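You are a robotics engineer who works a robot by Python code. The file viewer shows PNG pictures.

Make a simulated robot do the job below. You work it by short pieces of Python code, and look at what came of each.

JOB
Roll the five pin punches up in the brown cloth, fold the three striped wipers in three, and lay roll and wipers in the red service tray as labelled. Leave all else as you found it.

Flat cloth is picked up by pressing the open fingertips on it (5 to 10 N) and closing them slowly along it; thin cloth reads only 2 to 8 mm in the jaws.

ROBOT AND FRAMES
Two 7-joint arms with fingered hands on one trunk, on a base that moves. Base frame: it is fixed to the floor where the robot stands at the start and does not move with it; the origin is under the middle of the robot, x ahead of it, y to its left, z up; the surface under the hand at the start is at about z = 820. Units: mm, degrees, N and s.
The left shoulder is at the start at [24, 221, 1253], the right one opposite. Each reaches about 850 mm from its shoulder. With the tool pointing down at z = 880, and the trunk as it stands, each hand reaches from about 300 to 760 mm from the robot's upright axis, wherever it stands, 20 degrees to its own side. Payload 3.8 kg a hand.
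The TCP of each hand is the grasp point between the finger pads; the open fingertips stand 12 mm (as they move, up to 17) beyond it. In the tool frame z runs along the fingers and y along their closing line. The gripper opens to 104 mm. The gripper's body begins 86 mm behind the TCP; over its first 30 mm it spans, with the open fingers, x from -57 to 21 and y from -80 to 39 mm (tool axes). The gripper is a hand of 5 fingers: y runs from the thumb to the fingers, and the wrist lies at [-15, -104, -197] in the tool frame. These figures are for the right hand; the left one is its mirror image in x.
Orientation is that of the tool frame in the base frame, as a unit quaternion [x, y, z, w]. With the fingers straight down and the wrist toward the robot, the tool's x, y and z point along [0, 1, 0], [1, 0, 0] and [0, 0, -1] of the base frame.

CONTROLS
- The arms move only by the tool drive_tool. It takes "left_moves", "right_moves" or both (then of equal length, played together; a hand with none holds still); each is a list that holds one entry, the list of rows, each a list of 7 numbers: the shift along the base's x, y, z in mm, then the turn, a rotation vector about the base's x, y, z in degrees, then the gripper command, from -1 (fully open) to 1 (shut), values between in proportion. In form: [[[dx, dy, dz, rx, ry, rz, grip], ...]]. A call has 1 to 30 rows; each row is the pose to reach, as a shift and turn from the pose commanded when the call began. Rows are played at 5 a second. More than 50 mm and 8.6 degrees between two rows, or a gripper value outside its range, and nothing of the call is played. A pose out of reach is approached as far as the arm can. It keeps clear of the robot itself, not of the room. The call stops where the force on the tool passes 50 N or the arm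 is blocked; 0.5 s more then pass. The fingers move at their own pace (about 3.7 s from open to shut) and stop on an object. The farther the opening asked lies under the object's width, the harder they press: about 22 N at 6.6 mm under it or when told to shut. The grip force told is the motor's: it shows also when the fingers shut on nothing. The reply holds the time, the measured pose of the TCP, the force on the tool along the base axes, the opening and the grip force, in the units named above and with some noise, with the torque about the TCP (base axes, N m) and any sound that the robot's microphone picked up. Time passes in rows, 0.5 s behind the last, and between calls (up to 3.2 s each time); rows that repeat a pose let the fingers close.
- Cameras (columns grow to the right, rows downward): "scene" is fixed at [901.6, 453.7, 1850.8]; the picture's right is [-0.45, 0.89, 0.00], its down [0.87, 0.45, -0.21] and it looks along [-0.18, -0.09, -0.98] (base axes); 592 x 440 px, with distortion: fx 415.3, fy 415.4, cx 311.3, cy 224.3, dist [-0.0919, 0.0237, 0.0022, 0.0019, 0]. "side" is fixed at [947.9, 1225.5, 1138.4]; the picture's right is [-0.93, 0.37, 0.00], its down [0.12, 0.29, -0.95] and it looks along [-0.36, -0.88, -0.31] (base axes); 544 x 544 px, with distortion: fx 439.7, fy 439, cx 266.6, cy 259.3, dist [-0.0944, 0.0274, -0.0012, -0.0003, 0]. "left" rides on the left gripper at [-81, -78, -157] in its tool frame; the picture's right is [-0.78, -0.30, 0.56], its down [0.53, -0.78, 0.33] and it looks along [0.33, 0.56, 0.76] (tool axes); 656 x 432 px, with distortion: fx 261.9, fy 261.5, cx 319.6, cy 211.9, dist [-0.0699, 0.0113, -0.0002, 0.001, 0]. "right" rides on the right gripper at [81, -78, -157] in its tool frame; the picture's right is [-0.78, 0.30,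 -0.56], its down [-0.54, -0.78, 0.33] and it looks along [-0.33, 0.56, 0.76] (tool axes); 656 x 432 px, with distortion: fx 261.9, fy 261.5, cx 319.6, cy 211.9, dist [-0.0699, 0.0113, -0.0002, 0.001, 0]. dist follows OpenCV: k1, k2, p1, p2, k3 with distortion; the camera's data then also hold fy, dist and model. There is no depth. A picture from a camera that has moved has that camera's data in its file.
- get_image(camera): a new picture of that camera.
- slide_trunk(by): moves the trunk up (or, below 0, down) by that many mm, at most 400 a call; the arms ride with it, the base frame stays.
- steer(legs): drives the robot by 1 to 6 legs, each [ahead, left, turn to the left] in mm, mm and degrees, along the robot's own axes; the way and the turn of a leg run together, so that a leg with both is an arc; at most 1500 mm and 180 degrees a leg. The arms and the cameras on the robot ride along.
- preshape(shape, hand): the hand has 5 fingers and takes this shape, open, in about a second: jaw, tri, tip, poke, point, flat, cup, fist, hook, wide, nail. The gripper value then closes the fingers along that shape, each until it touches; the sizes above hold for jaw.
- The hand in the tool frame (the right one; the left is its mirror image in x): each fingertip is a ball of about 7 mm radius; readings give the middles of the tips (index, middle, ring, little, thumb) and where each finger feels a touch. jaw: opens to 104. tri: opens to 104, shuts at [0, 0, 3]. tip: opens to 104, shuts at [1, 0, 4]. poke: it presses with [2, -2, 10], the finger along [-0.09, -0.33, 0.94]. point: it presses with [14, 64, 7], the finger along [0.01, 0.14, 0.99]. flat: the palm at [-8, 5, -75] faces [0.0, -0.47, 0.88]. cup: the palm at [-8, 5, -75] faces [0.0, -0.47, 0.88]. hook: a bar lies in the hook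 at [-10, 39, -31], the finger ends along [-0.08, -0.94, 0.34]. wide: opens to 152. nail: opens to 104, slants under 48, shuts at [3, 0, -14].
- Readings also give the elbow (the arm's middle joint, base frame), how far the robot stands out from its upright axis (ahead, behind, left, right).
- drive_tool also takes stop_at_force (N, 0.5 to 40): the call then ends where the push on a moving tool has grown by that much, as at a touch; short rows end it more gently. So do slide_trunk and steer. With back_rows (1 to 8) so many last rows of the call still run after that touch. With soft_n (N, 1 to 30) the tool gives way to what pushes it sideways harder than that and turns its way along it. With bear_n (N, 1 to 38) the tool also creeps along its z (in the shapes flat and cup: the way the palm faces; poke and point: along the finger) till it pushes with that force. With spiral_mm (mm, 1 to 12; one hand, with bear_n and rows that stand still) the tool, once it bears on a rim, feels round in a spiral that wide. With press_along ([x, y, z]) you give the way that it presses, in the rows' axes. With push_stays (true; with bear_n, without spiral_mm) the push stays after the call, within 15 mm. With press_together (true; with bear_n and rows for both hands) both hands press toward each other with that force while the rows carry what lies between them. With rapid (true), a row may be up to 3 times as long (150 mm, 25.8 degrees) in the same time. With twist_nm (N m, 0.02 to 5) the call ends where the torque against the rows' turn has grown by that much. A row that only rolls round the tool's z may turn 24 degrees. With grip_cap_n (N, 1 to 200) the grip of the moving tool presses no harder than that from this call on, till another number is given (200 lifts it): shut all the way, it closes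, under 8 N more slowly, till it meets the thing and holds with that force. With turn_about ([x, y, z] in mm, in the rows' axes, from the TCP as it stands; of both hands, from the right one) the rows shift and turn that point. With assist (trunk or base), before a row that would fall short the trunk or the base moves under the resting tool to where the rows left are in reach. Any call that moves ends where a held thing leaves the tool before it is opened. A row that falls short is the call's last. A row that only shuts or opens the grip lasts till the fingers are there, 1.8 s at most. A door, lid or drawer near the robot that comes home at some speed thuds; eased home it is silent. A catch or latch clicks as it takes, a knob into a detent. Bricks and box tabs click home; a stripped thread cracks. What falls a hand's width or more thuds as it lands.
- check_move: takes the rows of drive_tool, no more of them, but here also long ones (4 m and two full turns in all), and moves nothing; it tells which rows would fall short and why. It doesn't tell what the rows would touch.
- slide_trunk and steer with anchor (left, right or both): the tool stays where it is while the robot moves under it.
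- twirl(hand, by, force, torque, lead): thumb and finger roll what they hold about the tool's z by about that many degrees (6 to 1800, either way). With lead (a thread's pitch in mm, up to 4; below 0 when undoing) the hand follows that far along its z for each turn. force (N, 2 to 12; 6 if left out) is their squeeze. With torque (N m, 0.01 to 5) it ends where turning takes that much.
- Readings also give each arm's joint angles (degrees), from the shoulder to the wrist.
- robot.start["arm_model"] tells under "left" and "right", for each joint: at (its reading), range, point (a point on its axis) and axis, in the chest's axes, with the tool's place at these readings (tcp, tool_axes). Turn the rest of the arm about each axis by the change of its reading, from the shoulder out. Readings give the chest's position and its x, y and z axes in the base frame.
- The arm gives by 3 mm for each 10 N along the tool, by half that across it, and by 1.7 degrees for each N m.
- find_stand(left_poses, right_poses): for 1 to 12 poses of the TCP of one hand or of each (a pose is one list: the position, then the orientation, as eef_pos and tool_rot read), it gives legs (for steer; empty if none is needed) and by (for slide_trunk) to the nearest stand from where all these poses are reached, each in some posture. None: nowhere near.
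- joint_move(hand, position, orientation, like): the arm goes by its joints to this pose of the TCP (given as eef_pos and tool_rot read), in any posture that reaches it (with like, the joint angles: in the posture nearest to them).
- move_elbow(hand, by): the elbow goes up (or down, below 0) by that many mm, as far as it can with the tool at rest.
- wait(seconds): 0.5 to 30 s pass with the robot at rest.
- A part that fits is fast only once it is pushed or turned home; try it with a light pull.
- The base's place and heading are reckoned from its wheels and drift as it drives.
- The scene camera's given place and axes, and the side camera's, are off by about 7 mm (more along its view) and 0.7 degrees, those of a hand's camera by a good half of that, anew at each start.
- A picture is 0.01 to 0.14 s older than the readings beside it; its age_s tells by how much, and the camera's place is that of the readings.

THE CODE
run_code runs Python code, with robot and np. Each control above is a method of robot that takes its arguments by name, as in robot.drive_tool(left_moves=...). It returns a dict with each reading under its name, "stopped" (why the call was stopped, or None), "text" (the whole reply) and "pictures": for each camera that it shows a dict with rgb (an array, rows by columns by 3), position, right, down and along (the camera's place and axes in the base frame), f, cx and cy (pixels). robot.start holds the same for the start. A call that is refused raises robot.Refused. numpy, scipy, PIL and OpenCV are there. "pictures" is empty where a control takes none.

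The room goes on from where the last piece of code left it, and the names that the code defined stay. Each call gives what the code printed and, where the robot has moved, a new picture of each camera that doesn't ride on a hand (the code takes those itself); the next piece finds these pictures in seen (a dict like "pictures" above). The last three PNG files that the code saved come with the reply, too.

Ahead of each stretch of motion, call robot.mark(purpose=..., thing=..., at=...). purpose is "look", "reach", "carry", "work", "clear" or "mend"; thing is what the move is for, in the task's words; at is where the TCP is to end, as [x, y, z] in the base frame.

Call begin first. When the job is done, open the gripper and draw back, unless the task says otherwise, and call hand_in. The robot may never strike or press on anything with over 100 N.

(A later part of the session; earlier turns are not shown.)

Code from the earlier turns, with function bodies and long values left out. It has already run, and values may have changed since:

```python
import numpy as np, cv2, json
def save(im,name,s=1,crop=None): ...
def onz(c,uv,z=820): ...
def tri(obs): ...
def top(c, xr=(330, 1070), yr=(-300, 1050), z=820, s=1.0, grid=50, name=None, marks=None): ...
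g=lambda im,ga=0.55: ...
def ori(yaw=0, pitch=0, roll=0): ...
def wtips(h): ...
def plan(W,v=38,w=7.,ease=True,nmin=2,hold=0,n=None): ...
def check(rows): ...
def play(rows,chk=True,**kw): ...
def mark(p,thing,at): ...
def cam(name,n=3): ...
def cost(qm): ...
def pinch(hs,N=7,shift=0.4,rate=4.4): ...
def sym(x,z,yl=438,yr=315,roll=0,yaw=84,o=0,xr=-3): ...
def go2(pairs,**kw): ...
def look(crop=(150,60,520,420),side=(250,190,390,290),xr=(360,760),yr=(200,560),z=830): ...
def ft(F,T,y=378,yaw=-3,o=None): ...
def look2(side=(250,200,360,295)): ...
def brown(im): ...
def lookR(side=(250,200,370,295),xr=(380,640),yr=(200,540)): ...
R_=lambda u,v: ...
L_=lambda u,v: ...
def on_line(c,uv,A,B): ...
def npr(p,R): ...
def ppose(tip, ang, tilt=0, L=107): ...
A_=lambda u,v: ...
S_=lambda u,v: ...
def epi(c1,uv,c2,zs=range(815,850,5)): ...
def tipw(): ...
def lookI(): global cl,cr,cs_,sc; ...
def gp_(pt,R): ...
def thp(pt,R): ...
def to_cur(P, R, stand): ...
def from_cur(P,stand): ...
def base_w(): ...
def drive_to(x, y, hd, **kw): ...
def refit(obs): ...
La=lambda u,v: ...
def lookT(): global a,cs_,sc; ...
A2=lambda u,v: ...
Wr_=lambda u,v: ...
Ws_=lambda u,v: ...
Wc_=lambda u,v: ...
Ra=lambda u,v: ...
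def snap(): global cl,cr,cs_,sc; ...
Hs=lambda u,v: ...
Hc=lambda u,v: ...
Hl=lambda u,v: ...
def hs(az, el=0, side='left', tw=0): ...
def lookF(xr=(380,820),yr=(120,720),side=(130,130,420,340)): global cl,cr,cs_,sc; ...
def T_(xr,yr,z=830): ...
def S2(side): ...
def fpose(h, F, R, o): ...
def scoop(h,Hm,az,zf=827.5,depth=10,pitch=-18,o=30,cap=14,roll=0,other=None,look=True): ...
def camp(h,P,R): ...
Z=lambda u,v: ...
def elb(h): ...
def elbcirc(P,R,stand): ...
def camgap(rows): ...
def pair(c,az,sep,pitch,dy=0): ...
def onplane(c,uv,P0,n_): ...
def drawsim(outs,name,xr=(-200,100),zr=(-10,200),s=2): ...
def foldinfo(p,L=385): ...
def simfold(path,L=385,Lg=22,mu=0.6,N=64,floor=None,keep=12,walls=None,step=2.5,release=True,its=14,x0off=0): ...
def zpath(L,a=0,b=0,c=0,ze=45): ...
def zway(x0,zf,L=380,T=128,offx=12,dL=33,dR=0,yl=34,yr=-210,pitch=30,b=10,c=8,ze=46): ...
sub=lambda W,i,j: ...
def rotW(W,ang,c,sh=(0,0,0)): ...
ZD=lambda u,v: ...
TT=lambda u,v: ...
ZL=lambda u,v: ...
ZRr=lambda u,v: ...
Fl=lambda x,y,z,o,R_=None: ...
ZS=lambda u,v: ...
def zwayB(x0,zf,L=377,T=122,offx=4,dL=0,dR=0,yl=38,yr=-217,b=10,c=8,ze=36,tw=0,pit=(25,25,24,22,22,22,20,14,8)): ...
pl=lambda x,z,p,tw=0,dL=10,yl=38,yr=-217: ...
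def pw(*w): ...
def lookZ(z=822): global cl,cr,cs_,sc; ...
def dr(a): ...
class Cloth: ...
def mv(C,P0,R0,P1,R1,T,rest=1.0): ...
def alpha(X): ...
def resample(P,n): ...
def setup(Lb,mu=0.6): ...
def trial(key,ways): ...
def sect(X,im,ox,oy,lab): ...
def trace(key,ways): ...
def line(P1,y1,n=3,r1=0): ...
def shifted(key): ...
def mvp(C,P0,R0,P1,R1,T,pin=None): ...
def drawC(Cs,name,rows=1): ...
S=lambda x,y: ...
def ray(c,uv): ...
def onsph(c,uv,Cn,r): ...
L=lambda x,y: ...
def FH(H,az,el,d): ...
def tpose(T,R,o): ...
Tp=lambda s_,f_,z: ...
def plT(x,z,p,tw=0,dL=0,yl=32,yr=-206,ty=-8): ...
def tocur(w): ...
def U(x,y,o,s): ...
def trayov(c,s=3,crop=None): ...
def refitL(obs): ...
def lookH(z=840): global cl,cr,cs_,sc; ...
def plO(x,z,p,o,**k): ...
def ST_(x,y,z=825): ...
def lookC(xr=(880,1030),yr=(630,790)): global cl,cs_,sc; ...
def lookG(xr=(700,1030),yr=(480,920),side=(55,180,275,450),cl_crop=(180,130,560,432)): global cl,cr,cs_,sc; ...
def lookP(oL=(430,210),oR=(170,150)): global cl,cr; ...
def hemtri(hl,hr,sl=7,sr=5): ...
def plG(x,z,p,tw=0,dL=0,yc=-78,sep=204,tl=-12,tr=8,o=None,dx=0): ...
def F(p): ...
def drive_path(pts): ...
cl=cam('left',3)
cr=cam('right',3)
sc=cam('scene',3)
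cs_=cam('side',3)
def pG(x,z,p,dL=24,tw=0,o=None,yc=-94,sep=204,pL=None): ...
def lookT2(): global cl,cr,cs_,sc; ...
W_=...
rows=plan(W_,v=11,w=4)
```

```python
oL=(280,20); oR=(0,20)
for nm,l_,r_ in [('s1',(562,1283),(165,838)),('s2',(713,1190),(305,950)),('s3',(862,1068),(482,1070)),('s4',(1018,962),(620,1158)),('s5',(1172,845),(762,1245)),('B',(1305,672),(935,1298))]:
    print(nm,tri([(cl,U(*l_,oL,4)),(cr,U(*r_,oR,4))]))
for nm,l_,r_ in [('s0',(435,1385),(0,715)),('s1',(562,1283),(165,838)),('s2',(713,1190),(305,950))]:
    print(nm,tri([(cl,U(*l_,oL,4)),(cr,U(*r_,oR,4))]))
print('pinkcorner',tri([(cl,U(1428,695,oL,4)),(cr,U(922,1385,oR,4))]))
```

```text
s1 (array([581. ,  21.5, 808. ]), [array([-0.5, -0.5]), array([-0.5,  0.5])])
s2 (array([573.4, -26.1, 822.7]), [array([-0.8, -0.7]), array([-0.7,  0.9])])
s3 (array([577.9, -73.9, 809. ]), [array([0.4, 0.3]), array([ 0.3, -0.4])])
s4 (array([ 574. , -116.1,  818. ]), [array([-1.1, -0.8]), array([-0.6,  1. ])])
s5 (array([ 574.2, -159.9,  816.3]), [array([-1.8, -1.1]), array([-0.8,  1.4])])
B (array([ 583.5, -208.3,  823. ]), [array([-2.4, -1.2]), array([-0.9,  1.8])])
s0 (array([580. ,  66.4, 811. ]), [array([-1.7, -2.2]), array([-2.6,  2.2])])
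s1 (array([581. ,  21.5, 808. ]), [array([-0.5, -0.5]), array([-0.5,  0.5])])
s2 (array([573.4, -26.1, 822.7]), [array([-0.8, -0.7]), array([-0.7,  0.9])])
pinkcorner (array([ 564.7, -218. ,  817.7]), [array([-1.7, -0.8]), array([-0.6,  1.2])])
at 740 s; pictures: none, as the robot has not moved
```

```python
def pG2(L,R,oL=None,oR=None,yL=15,yR=-186,tl=-12,tr=8):
    return (([L[0],yL,L[1]],ori(tl,L[2]),oL),([R[0],yR,R[1]],ori(tr,R[2]),oR))
W_=pw(pG2((583,950,12),(577,982,11),yL=15.5,yR=-187),pG2((563,928,13),(549,964,10)),pG2((580,918,22),(574,945,11)),pG2((598,910,32),(598,925,13)))
rows=plan(W_,v=9,w=3.5); print(camgap(rows)); print(check(rows)[:300])
mark('work','grey wiper',[598,-186,925])
play(rows)
def lookT3():
    global cl,cr,sc,cs_
    cl=cam('left',2); cr=cam('right',2); sc=cam('scene',3); cs_=cam('side',5)
    save(np.hstack([g(cl['rgb'][:,240:],.7),g(cr['rgb'][:,:416],.7)]),'a.png',2.3)
    save(g(sc['rgb'],.65),'b.png',6,crop=(75,40,275,205))
    save(g(cs_['rgb'],.55),'c.png',10,crop=(150,130,290,240))
lookT3()
```

```text
(array([ 88.,  88.,  88.,  87.,  87.,  88.,  89.,  89.,  90.,  92.,  95.,  98., 102., 105., 109., 112., 114.]), array([205., 205., 205., 205., 205., 205., 205., 205., 205., 204., 204., 203., 203., 202., 202., 202., 202.]))
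every row is in reach
  > left joints allow a turn about the tool's z of: [100.0, -50.0]
  > right joints allow a turn about the tool's z of: [0.0, 0.0]
left W [598.7  15.  909.8] ypr [-11.9  32.3  -0.1] F [0.0, -1.0, 0.4] open 5.4 gf 22.3 q [94, 18, -133, 112, 20, -100, 139] elb [ 568.  275. 1236.]
right W [ 598.1 -186.6  924.8] ypr [ 8.  13.1 -0.1] F [0.3, -0.6, 0.6] open 5.0 gf 13.9 q [78, 39, -94, 84, 74, -25, 7] elb [ 156. -256. 1183.]
at 744 s; pictures: scene, side, a.png, b.png, c.png
```

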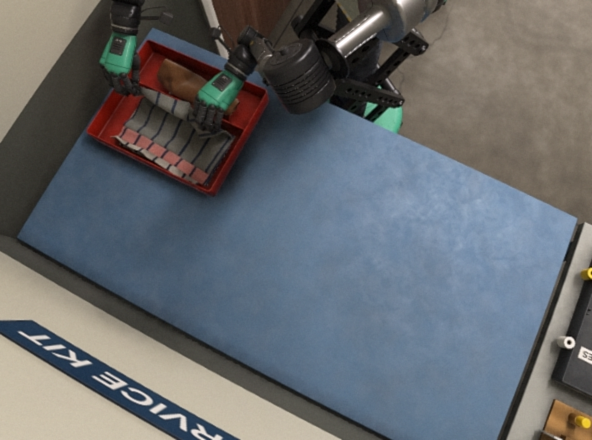

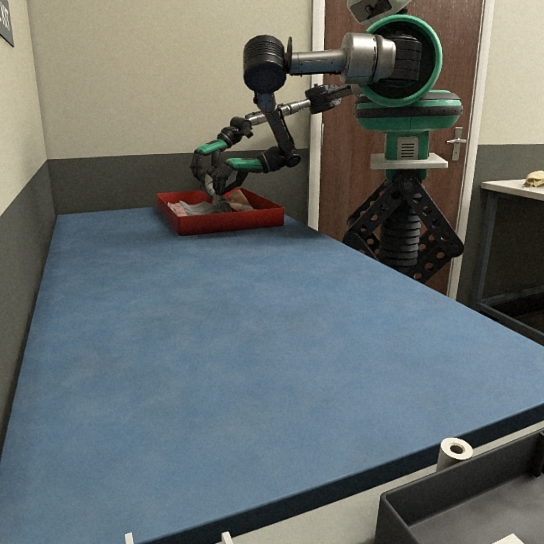

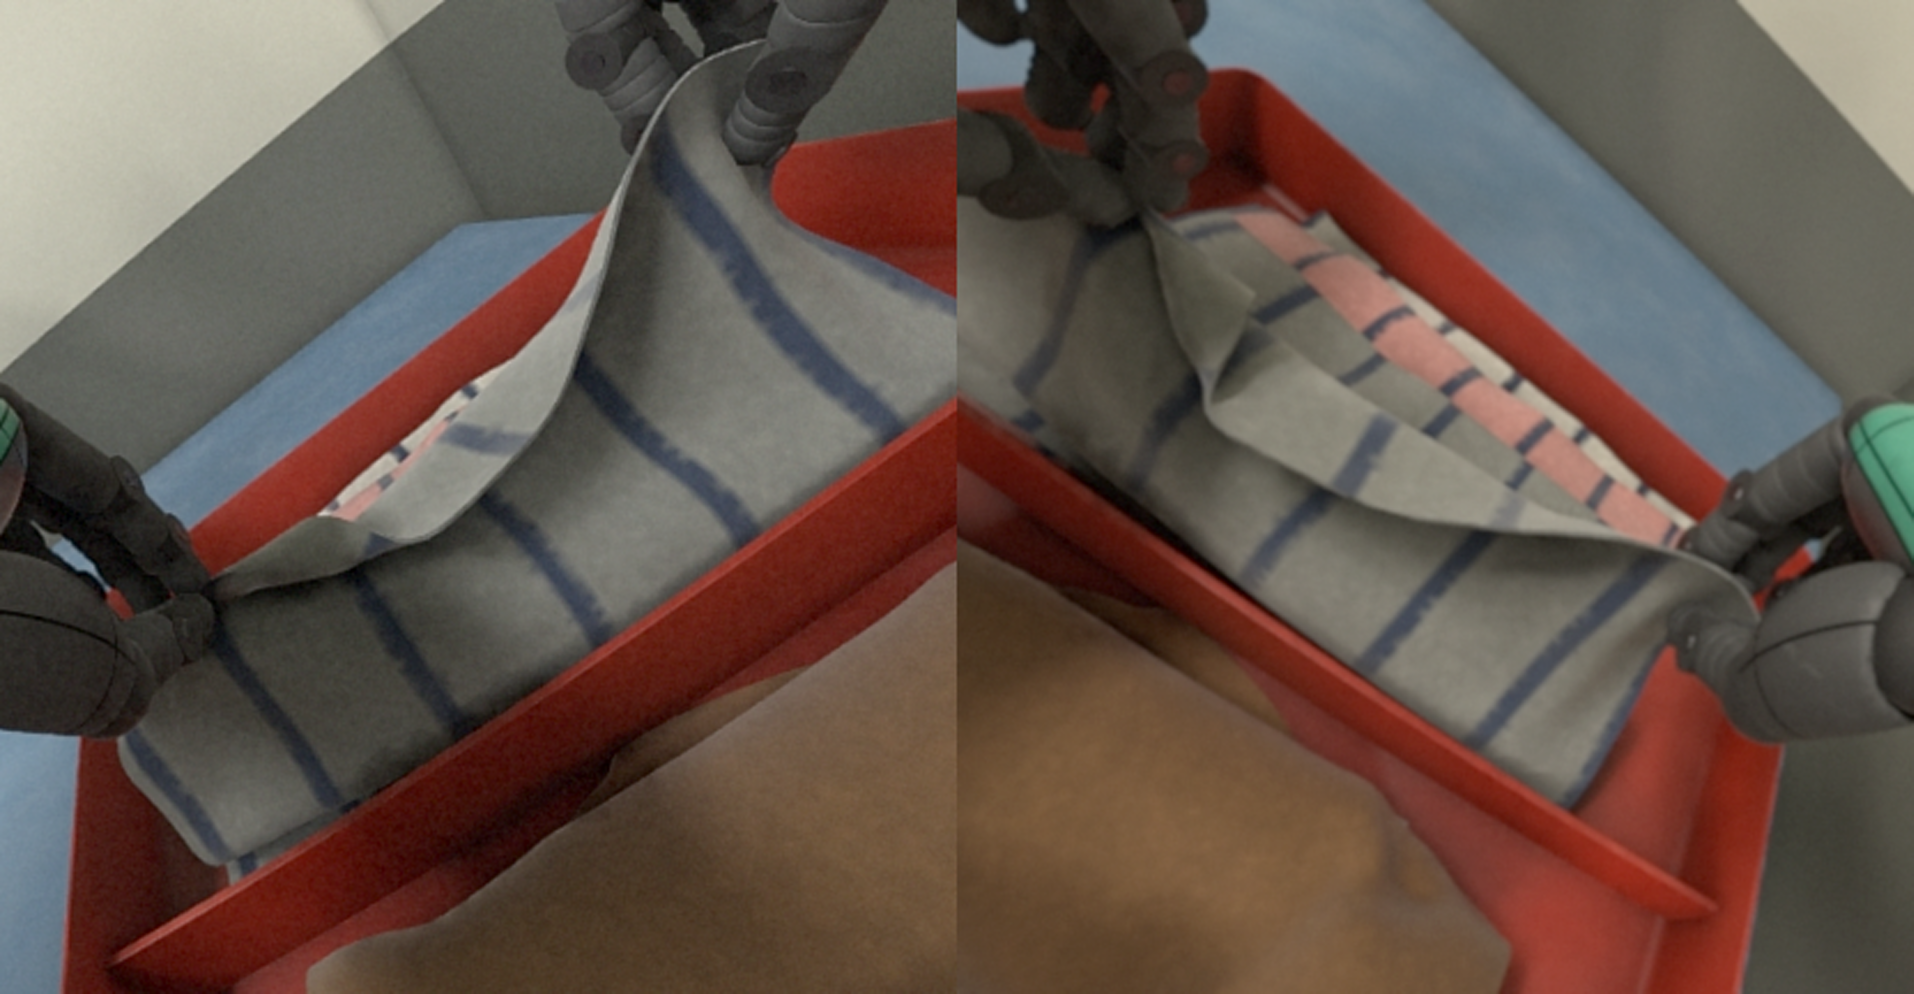

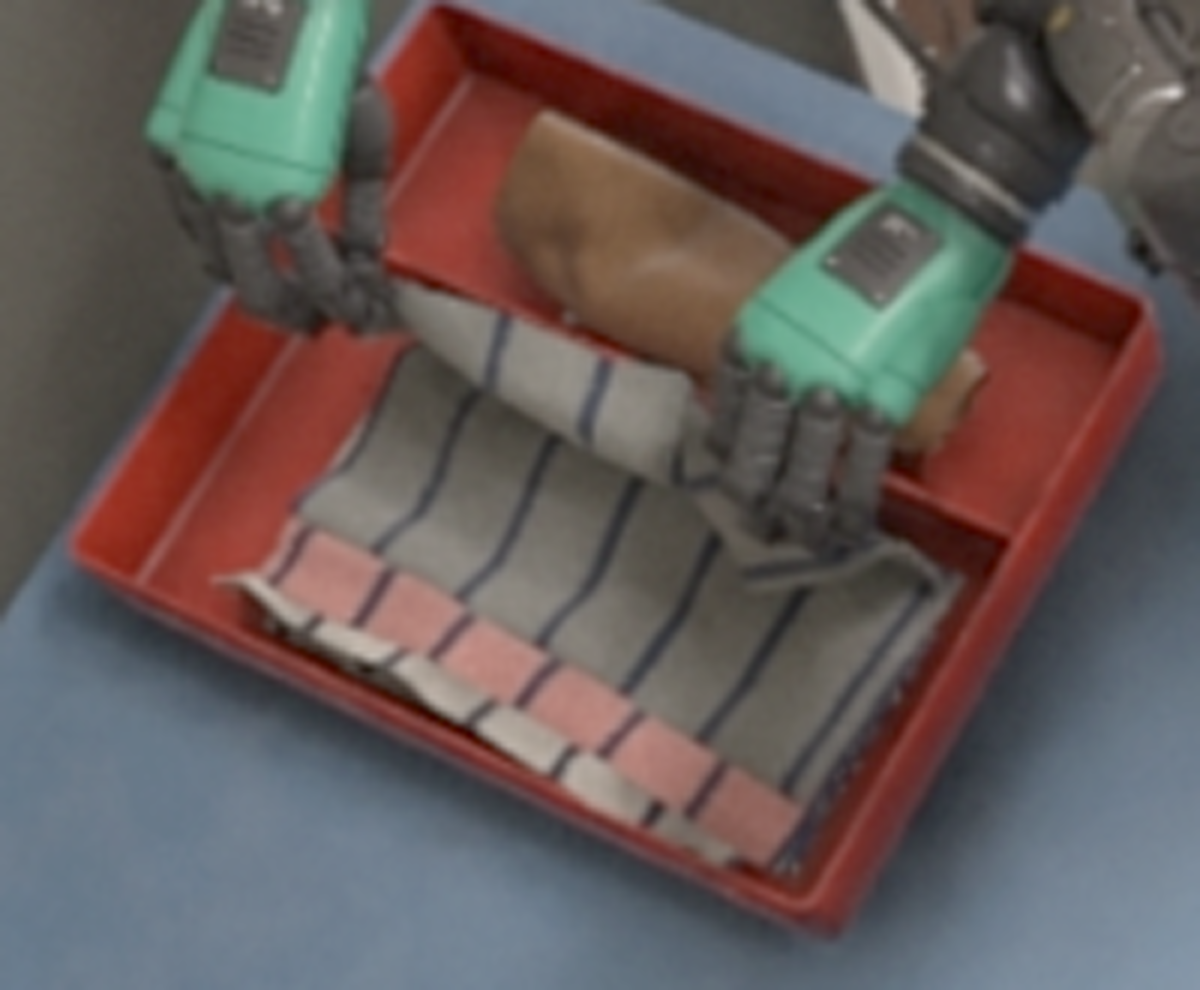

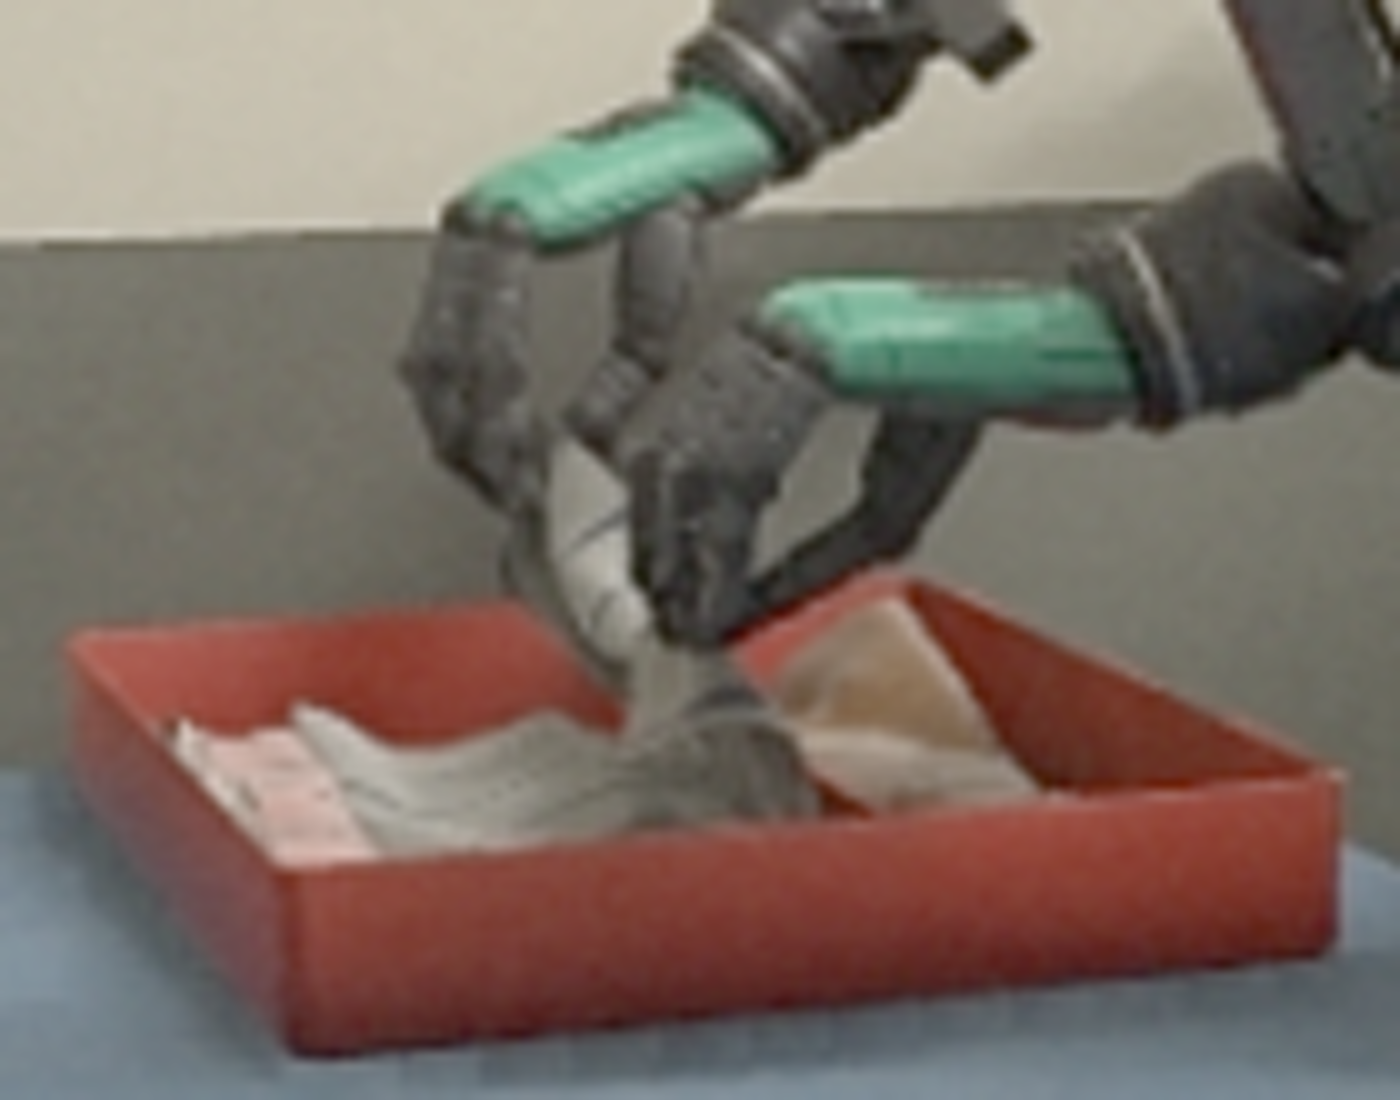

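```python
S=lambda x,y:(sc,U(x,y,(75,40),6)); D=lambda x,y:(cs_,U(x,y,(150,130),10))
RR=lambda x,y:(cr,U(x-957,y,(0,0),2.3)); LL=lambda x,y:(cl,U(x,y,(240,0),2.3))
print('tip',tri([S(742,586),D(622,745)]))
print('tip2',tri([S(742,586),RR(1255,295)]))
print('fold1 R',tri([S(298,508),D(295,712)]))
print('fold1 s2',tri([S(625,692),RR(1372,358)]))
print('fold1 s1',tri([S(703,742),RR(1312,295)]))
print('fold1 s0',tri([S(783,790),RR(1242,228)]))
print('fold1 s3',tri([S(540,642),RR(1452,410)]))
print('bulge R',tri([S(385,385),D(555,715)]))
print('edgeA hump',tri([S(900,545),D(735,700)]))
print('edgeA fold',tri([S(945,590),D(818,800)]), tri([S(945,590),LL(212,862)]))
print(robot.start['arm_model']['left'][6] if isinstance(robot.start['arm_model']['left'],list) else [j.get('range') for j in robot.start['arm_model']['left'].get('joints',[])])
print(wtips('left'),wtips('right'))
```

```text
tip (array([627.4,   3.4, 877.2]), [array([ 0.8, -1. ]), array([-1.1,  0.2])])
tip2 (array([631.9,  -3.4, 871.3]), [array([-1.8,  0.4]), array([-6.6, -0.7])])
fold1 R (array([ 678.2, -207.9,  853.6]), [array([-0.3,  0.4]), array([ 0.4, -0.1])])
fold1 s2 (array([682.7, -36.7, 833.6]), [array([ 1. , -0.1]), array([2.7, 0.2])])
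fold1 s1 (array([688.7,   4.3, 833.1]), [array([ 0.3, -0. ]), array([0.7, 0.1])])
fold1 s0 (array([692.8,  47.1, 833.8]), [array([ 0.2, -0. ]), array([0.6, 0.1])])
fold1 s3 (array([681. , -79.5, 841.3]), [array([0.8, 0. ]), array([2.1, 0.2])])
bulge R (array([ 598.8, -209.3,  844.6]), [array([ 1.8, -2.2]), array([-2.2,  0.4])])
edgeA hump (array([600.1,  63.4, 901.4]), [array([-1.8,  2.2]), array([ 2.4, -0.6])])
edgeA fold (array([591.5,  80.7, 873.5]), [array([ 0.6, -0.7]), array([-0.8,  0.2])]) (array([580.6,  66.7, 834.7]), [array([ 0.6, -0.1]), array([ 0.9, -2.1])])
[]
[[606.4   7.9 911.9]
 [609.7  23.  912.1]
 [608.2  41.6 911.4]
 [607.1  56.7 923.3]
 [596.7  14.7 908.8]] [[ 604.2 -179.4  923.5]
 [ 607.6 -196.4  924.5]
 [ 605.9 -213.1  925.4]
 [ 606.1 -228.8  937.2]
 [ 595.2 -188.9  923.9]]
at 744 s; pictures: none, as the robot has not moved
```

```python
W_=pw(pG2((616,899,37),(617,907,15),yL=16),pG2((633,886,40),(636,891,17),yL=17),pG2((647,872,40),(653,878,20),yL=17))
rows=plan(W_,v=8,w=3.); print(camgap(rows)); print(check(rows)[:400])
mark('work','grey wiper',[653,-186,878])
play(rows)
lookT3()
```

```text
(array([114., 115., 117., 118., 119., 120., 121., 121., 120., 119., 118.]), array([202., 202., 202., 202., 202., 203., 203., 203., 203., 203., 203.]))
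every row is in reach
  > left joints allow a turn about the tool's z of: [110.0, -60.0]
  > right joints allow a turn about the tool's z of: [0.0, 0.0]
left W [646.5  17.  871.3] ypr [-12.3  39.6   0.1] F [0.0, -0.8, 1.2] open 5.0 gf 21.6 q [80, 23, -128, 100, 1, -98, 133] elb [ 567.  307. 1170.]
right W [ 653.1 -186.1  878.3] ypr [ 7.6 20.1 -0.3] F [0.3, -0.5, 0.6] open 5.0 gf 13.8 q [70, 27, -92, 65, 86, -14, -11] elb [ 198. -220. 1144.]
at 746 s; pictures: scene, side, a.png, b.png, c.png
```

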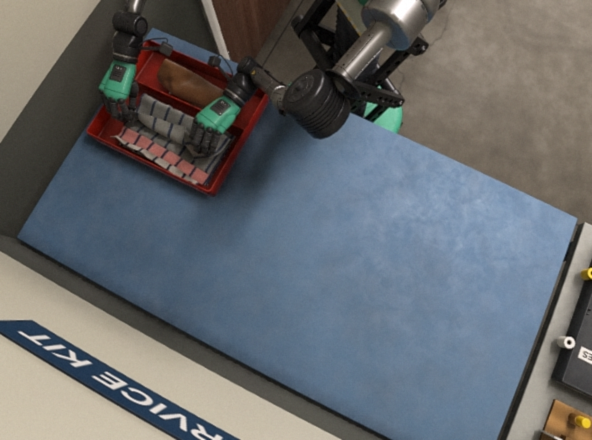

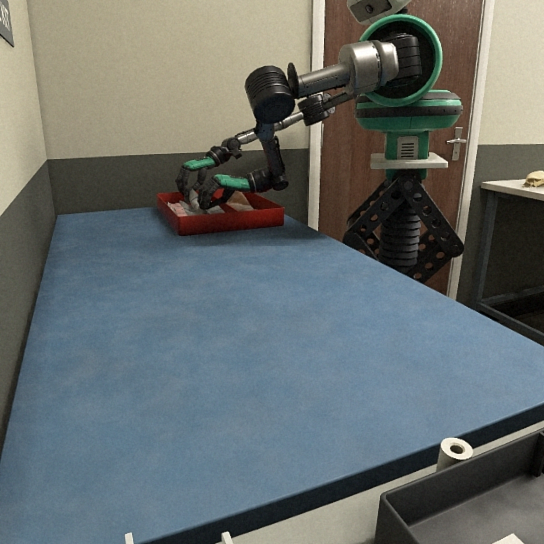

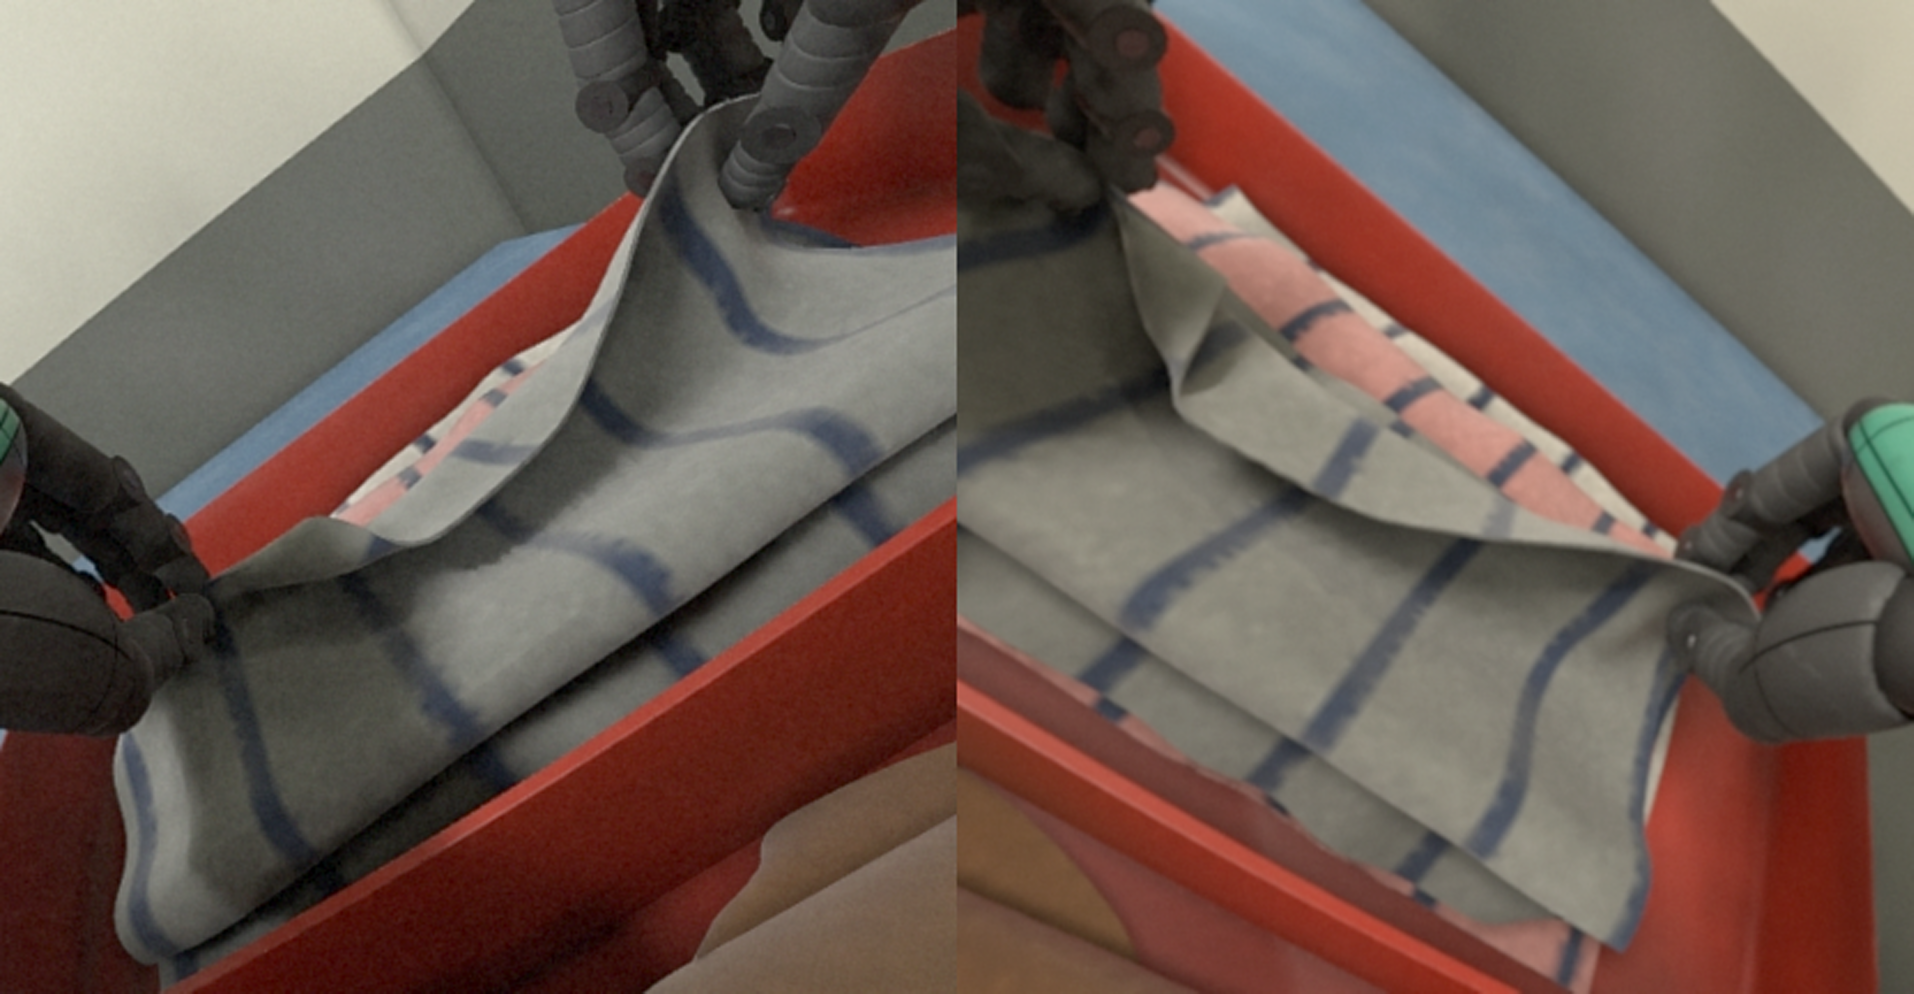

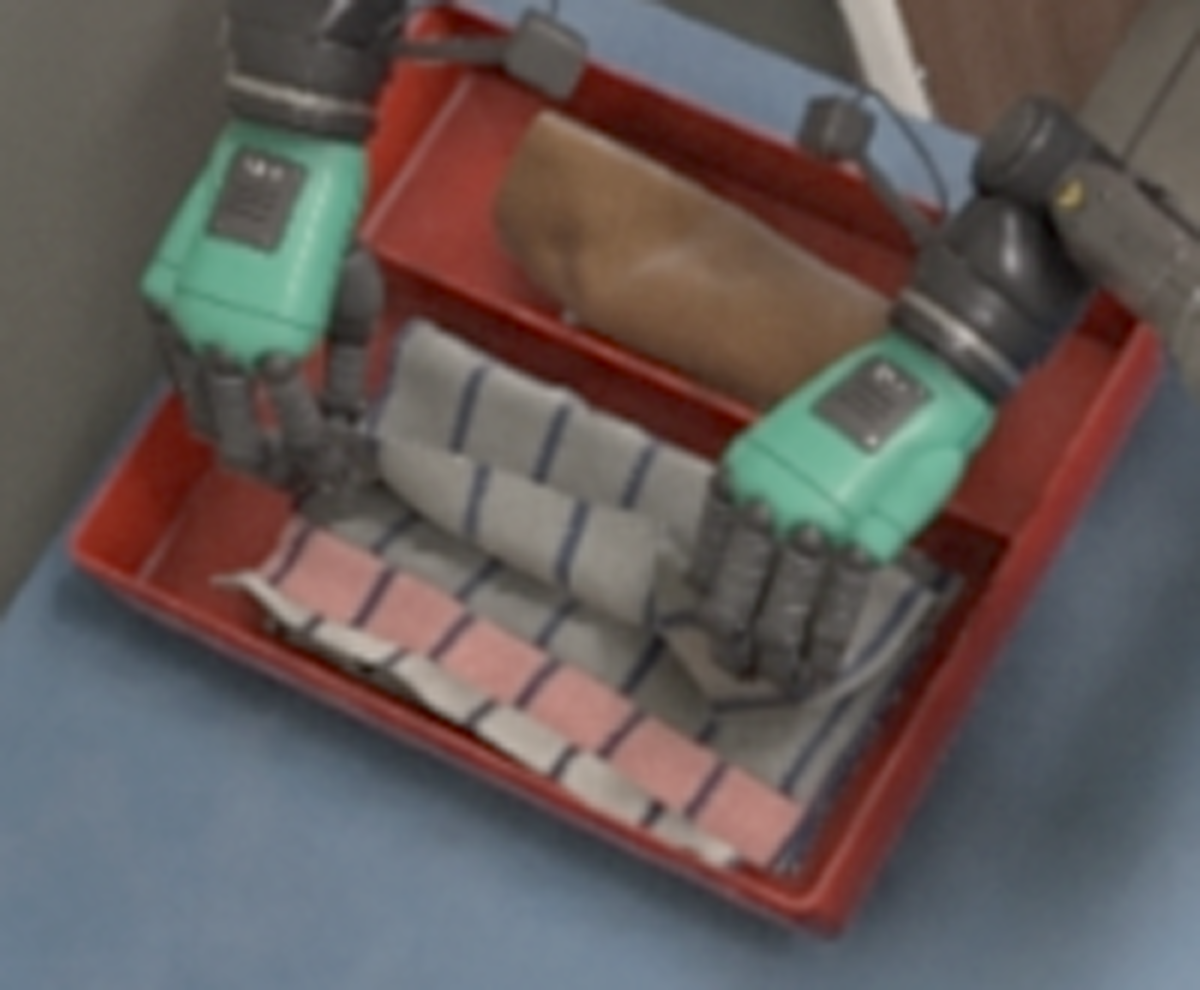

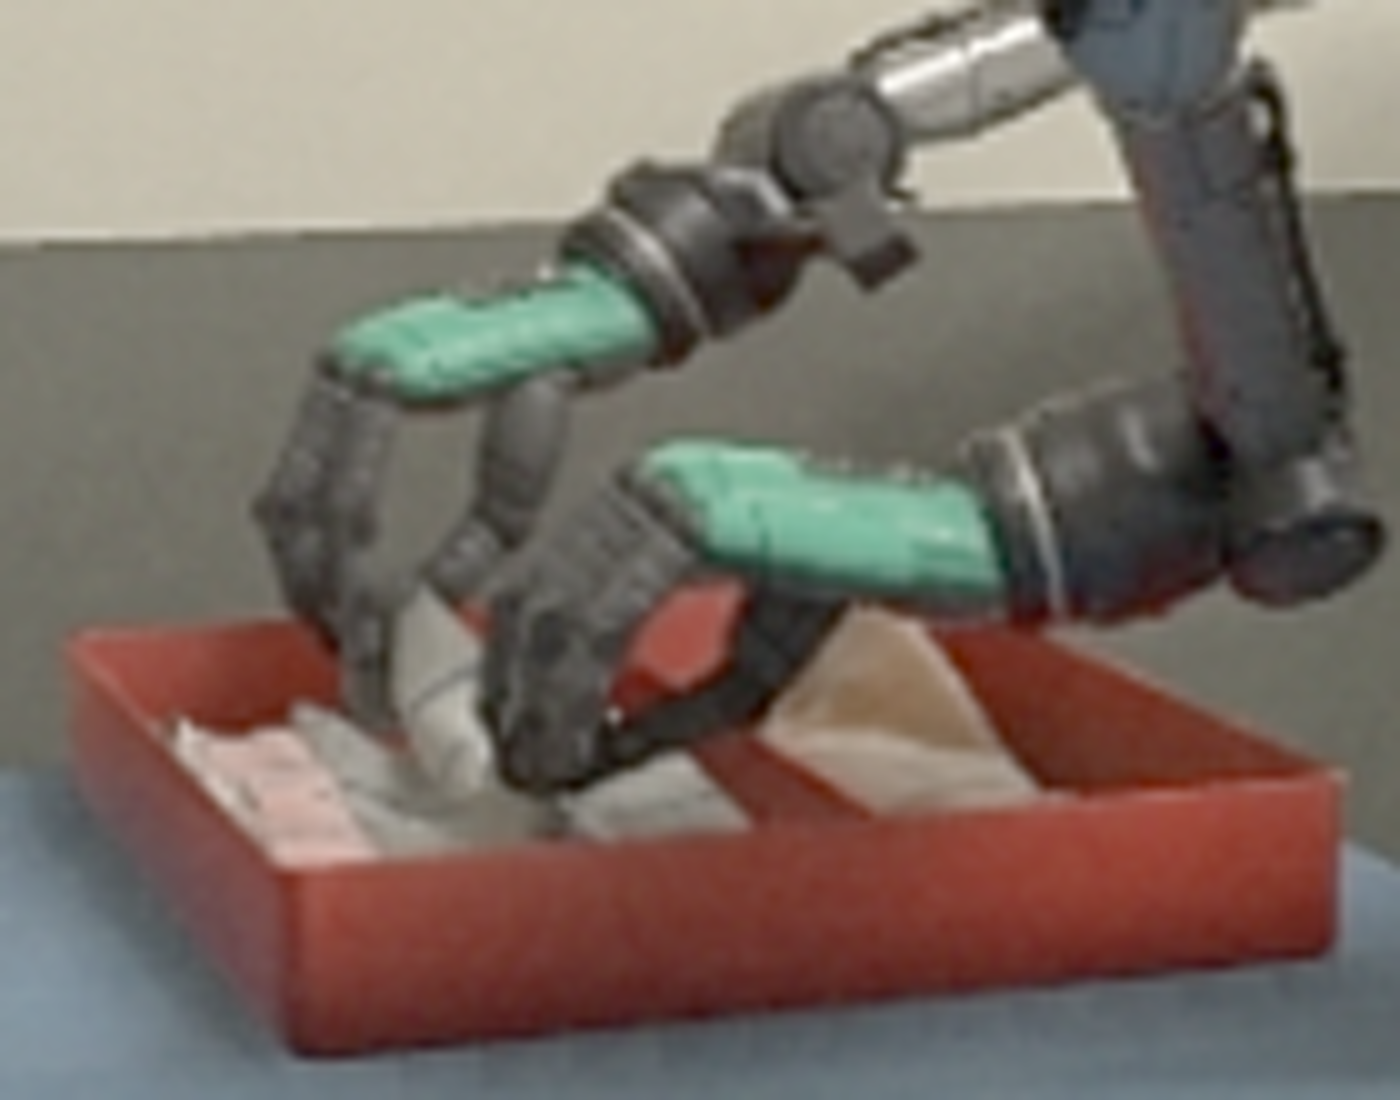

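```python
top(dict(sc,rgb=g(sc['rgb'],.65)),xr=(540,760),yr=(-260,110),z=850,s=4,grid=20,name='b.png')
print('tip',[np.round(onz(sc,S(712,703)[1],z)) for z in (835,845,855)])
print('fold2 R',tri([S(415,320),RR(1628,945)]))
print('fold2 s5',tri([S(482,368),RR(1475,850)]))
print('fold2 s4',tri([S(566,405),RR(1312,745)]))
print('fold2 s3',tri([S(650,447),RR(1132,615)]))
print('hem s4',tri([S(485,467),RR(1500,535)]))
print('hem s3',tri([S(583,502),RR(1332,490)]))
print('hem s2',tri([S(652,520),RR(1178,395)]))
save(g(cr['rgb'],.65),'a.png',7,crop=(0,0,200,220))
save(g(cam('scene',6)['rgb'],.6),'c.png',16,crop=(165,110,245,185))
```

```text
tip [array([672.,  -1., 835.]), array([674.,   4., 845.]), array([677.,   8., 855.])]
fold2 R (array([ 573.7, -212.5,  847.2]), [array([0.3, 0.2]), array([1.5, 0.3])])
fold2 s5 (array([ 579.2, -169.4,  844.3]), [array([1.6, 0.3]), array([ 7.9, -0.6])])
fold2 s4 (array([ 579.4, -122.9,  849.3]), [array([ 1.4, -0.1]), array([ 8.2, -1.5])])
fold2 s3 (array([581.3, -77.3, 851.7]), [array([ 1.2, -0.4]), array([ 9. , -1.4])])
hem s4 (array([ 631.3, -124.9,  879.8]), [array([0.1, 0. ]), array([0.6, 0. ])])
hem s3 (array([623. , -85.3, 865.5]), [array([ 0.1, -0. ]), array([0.6, 0. ])])
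hem s2 (array([617.2, -49.2, 870.3]), [array([ 1. , -0.2]), array([5.9, 0.2])])
at 746 s; pictures: b.png, a.png, c.png
```

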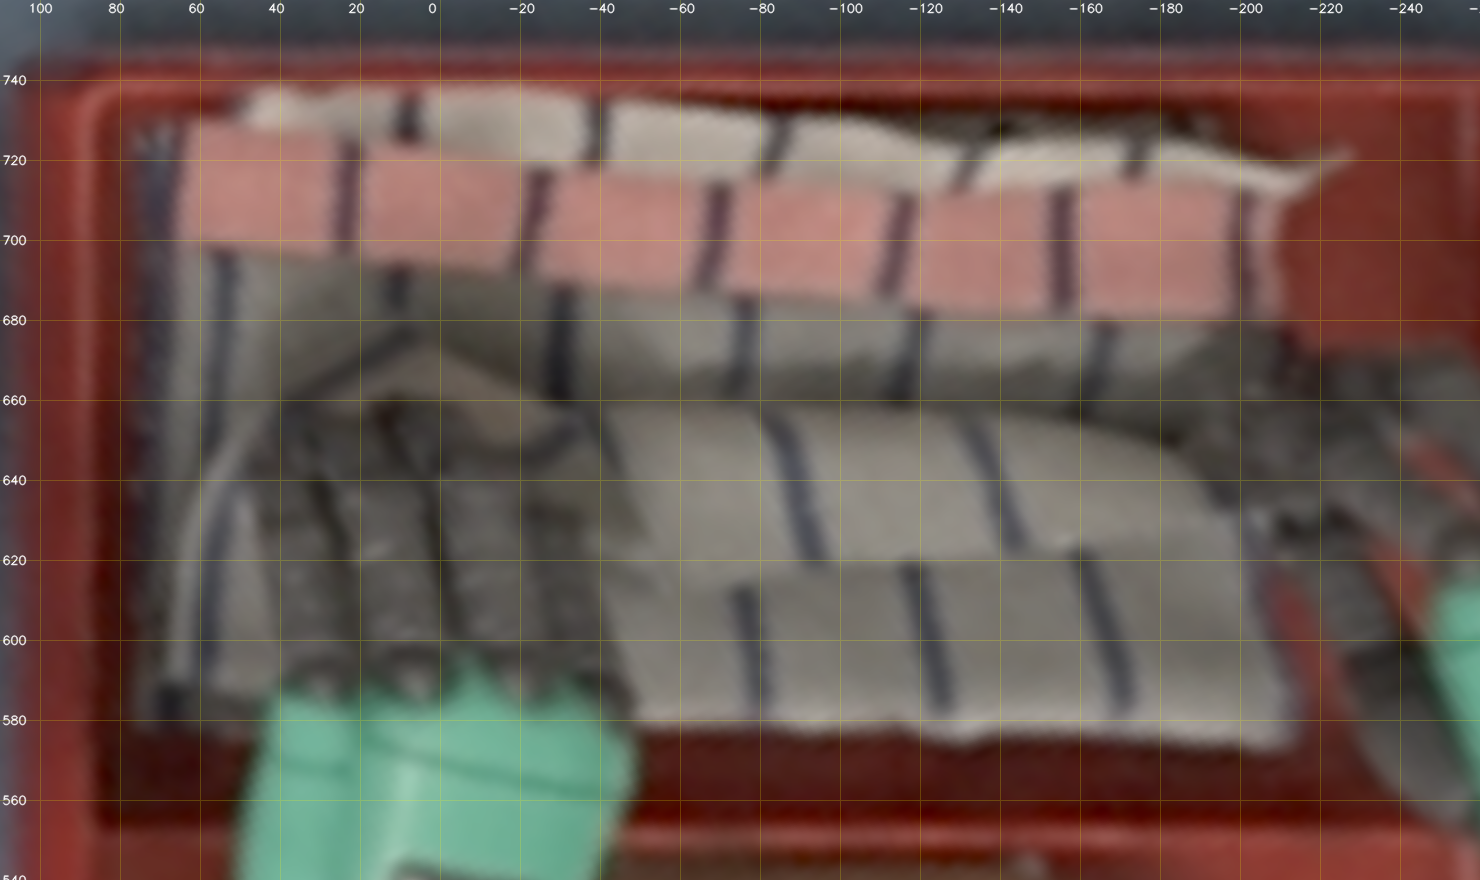

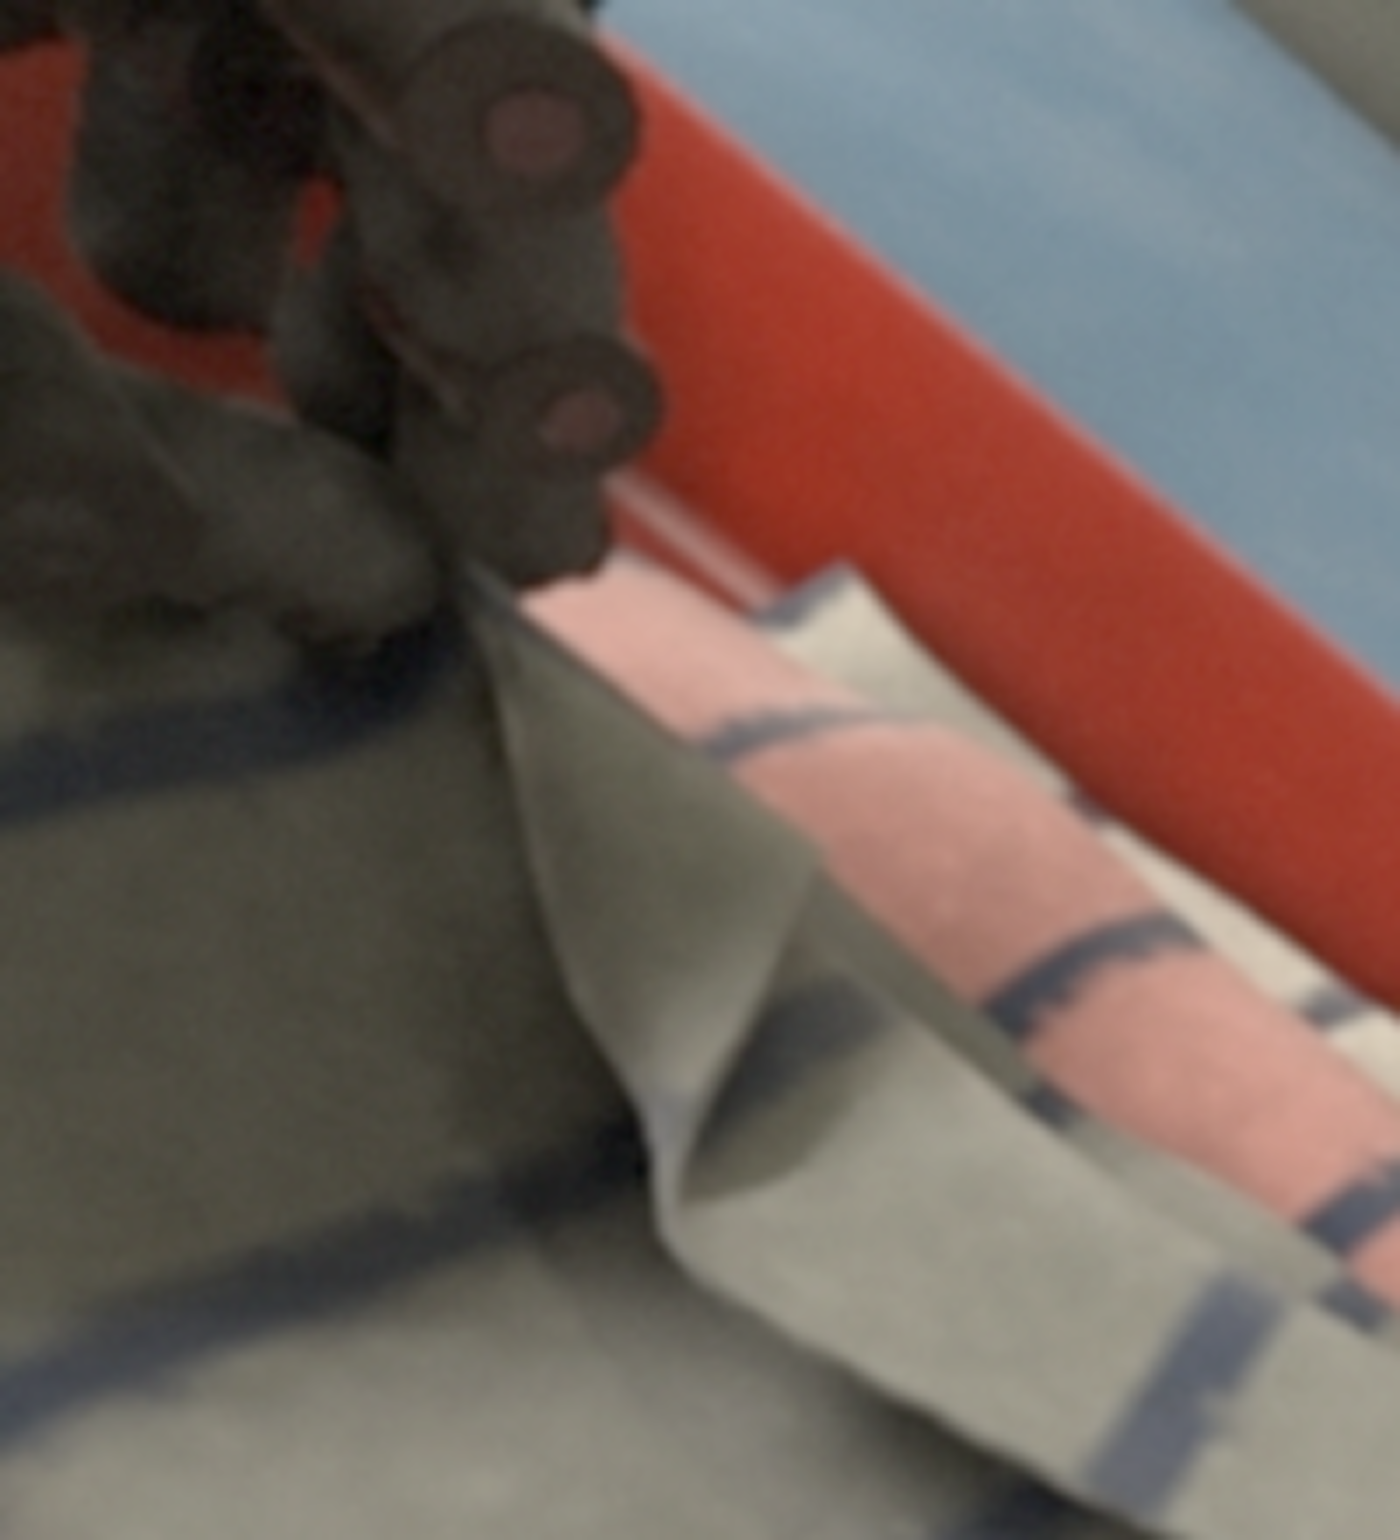

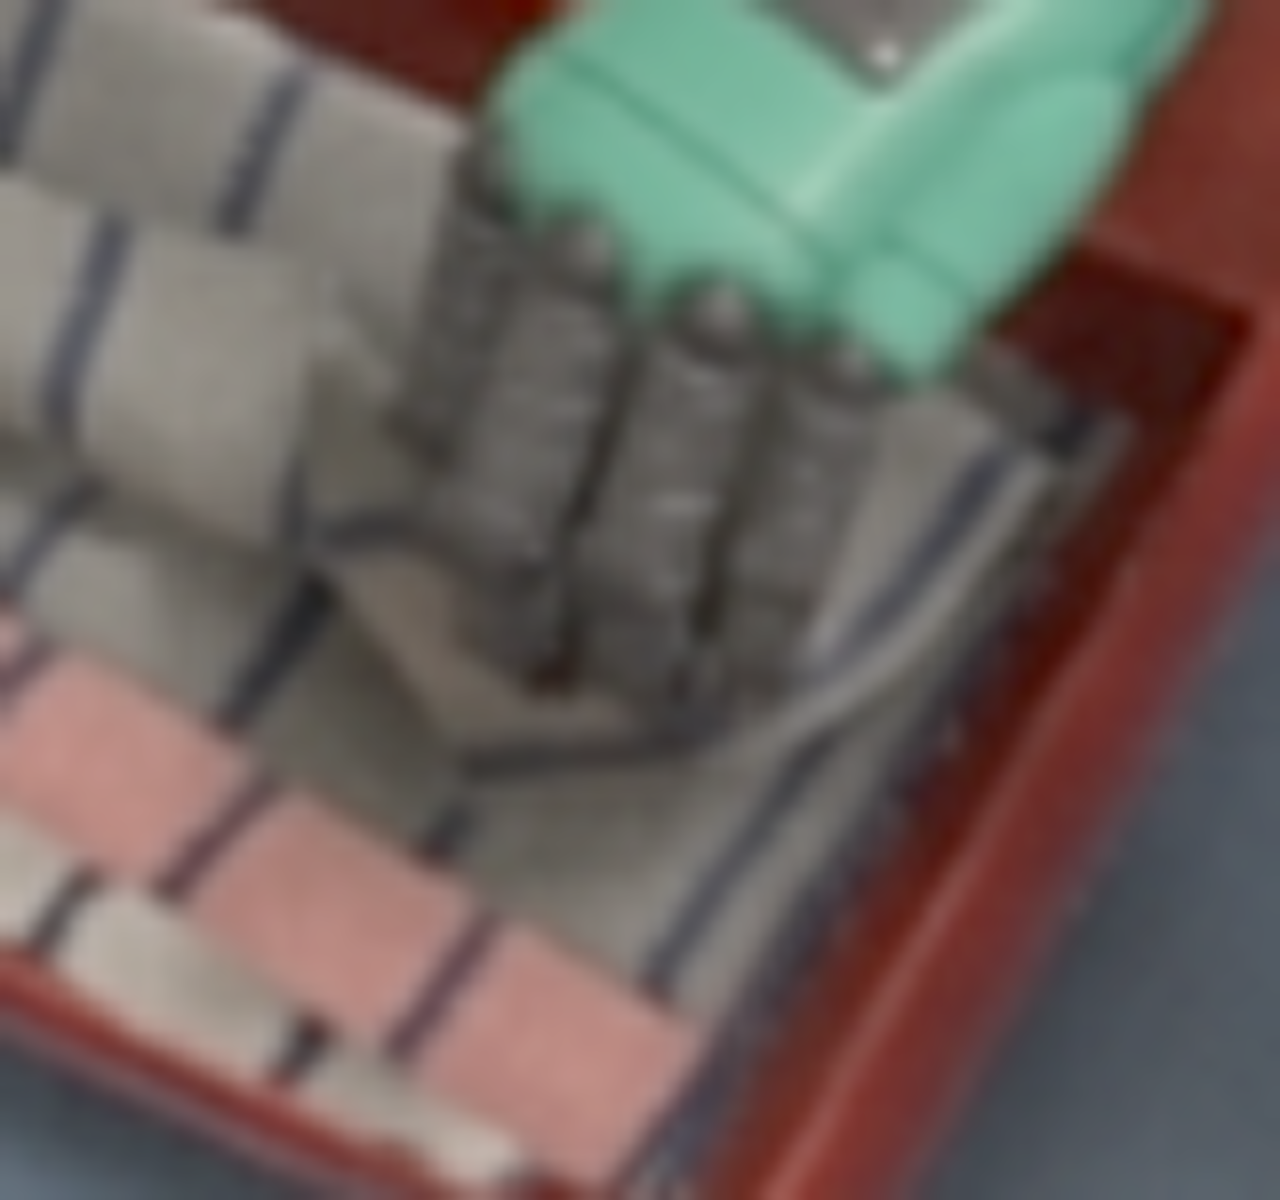

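```python
W_=pw(pG2((650,861,36),(660,871,9),yL=18,yR=-187),pG2((649,852,29),(666,865,-6),yL=19,yR=-188))
rows=plan(W_,v=6,w=3.5); print(camgap(rows)); print(check(rows)[:400])
mark('work','grey wiper',[666,-188,865])
play(rows)
lookT3()
```

```text
(array([119., 124., 129., 135., 139., 144., 149., 154., 155.]), array([204., 204., 205., 206., 206., 207., 207., 208., 208.]))
every row is in reach
  > left joints allow a turn about the tool's z of: [100.0, -80.0]
  > right joints allow a turn about the tool's z of: [0.0, 0.0]
left W [649.4  18.6 852.8] ypr [-11.7  29.   -0. ] F [-0.2, -0.5, 1.0] open 2.9 gf 22.0 q [80, 27, -124, 100, 8, -89, 129] elb [ 572.  323. 1174.]
right W [ 666.1 -187.3  864.8] ypr [ 8.4 -6.2  0.3] F [0.5, -0.5, 0.6] open 5.0 gf 14.1 q [76, 0, -90, 24, 97, -46, -27] elb [ 296. -123. 1164.]
at 749 s; pictures: scene, side, a.png, b.png, c.png
```

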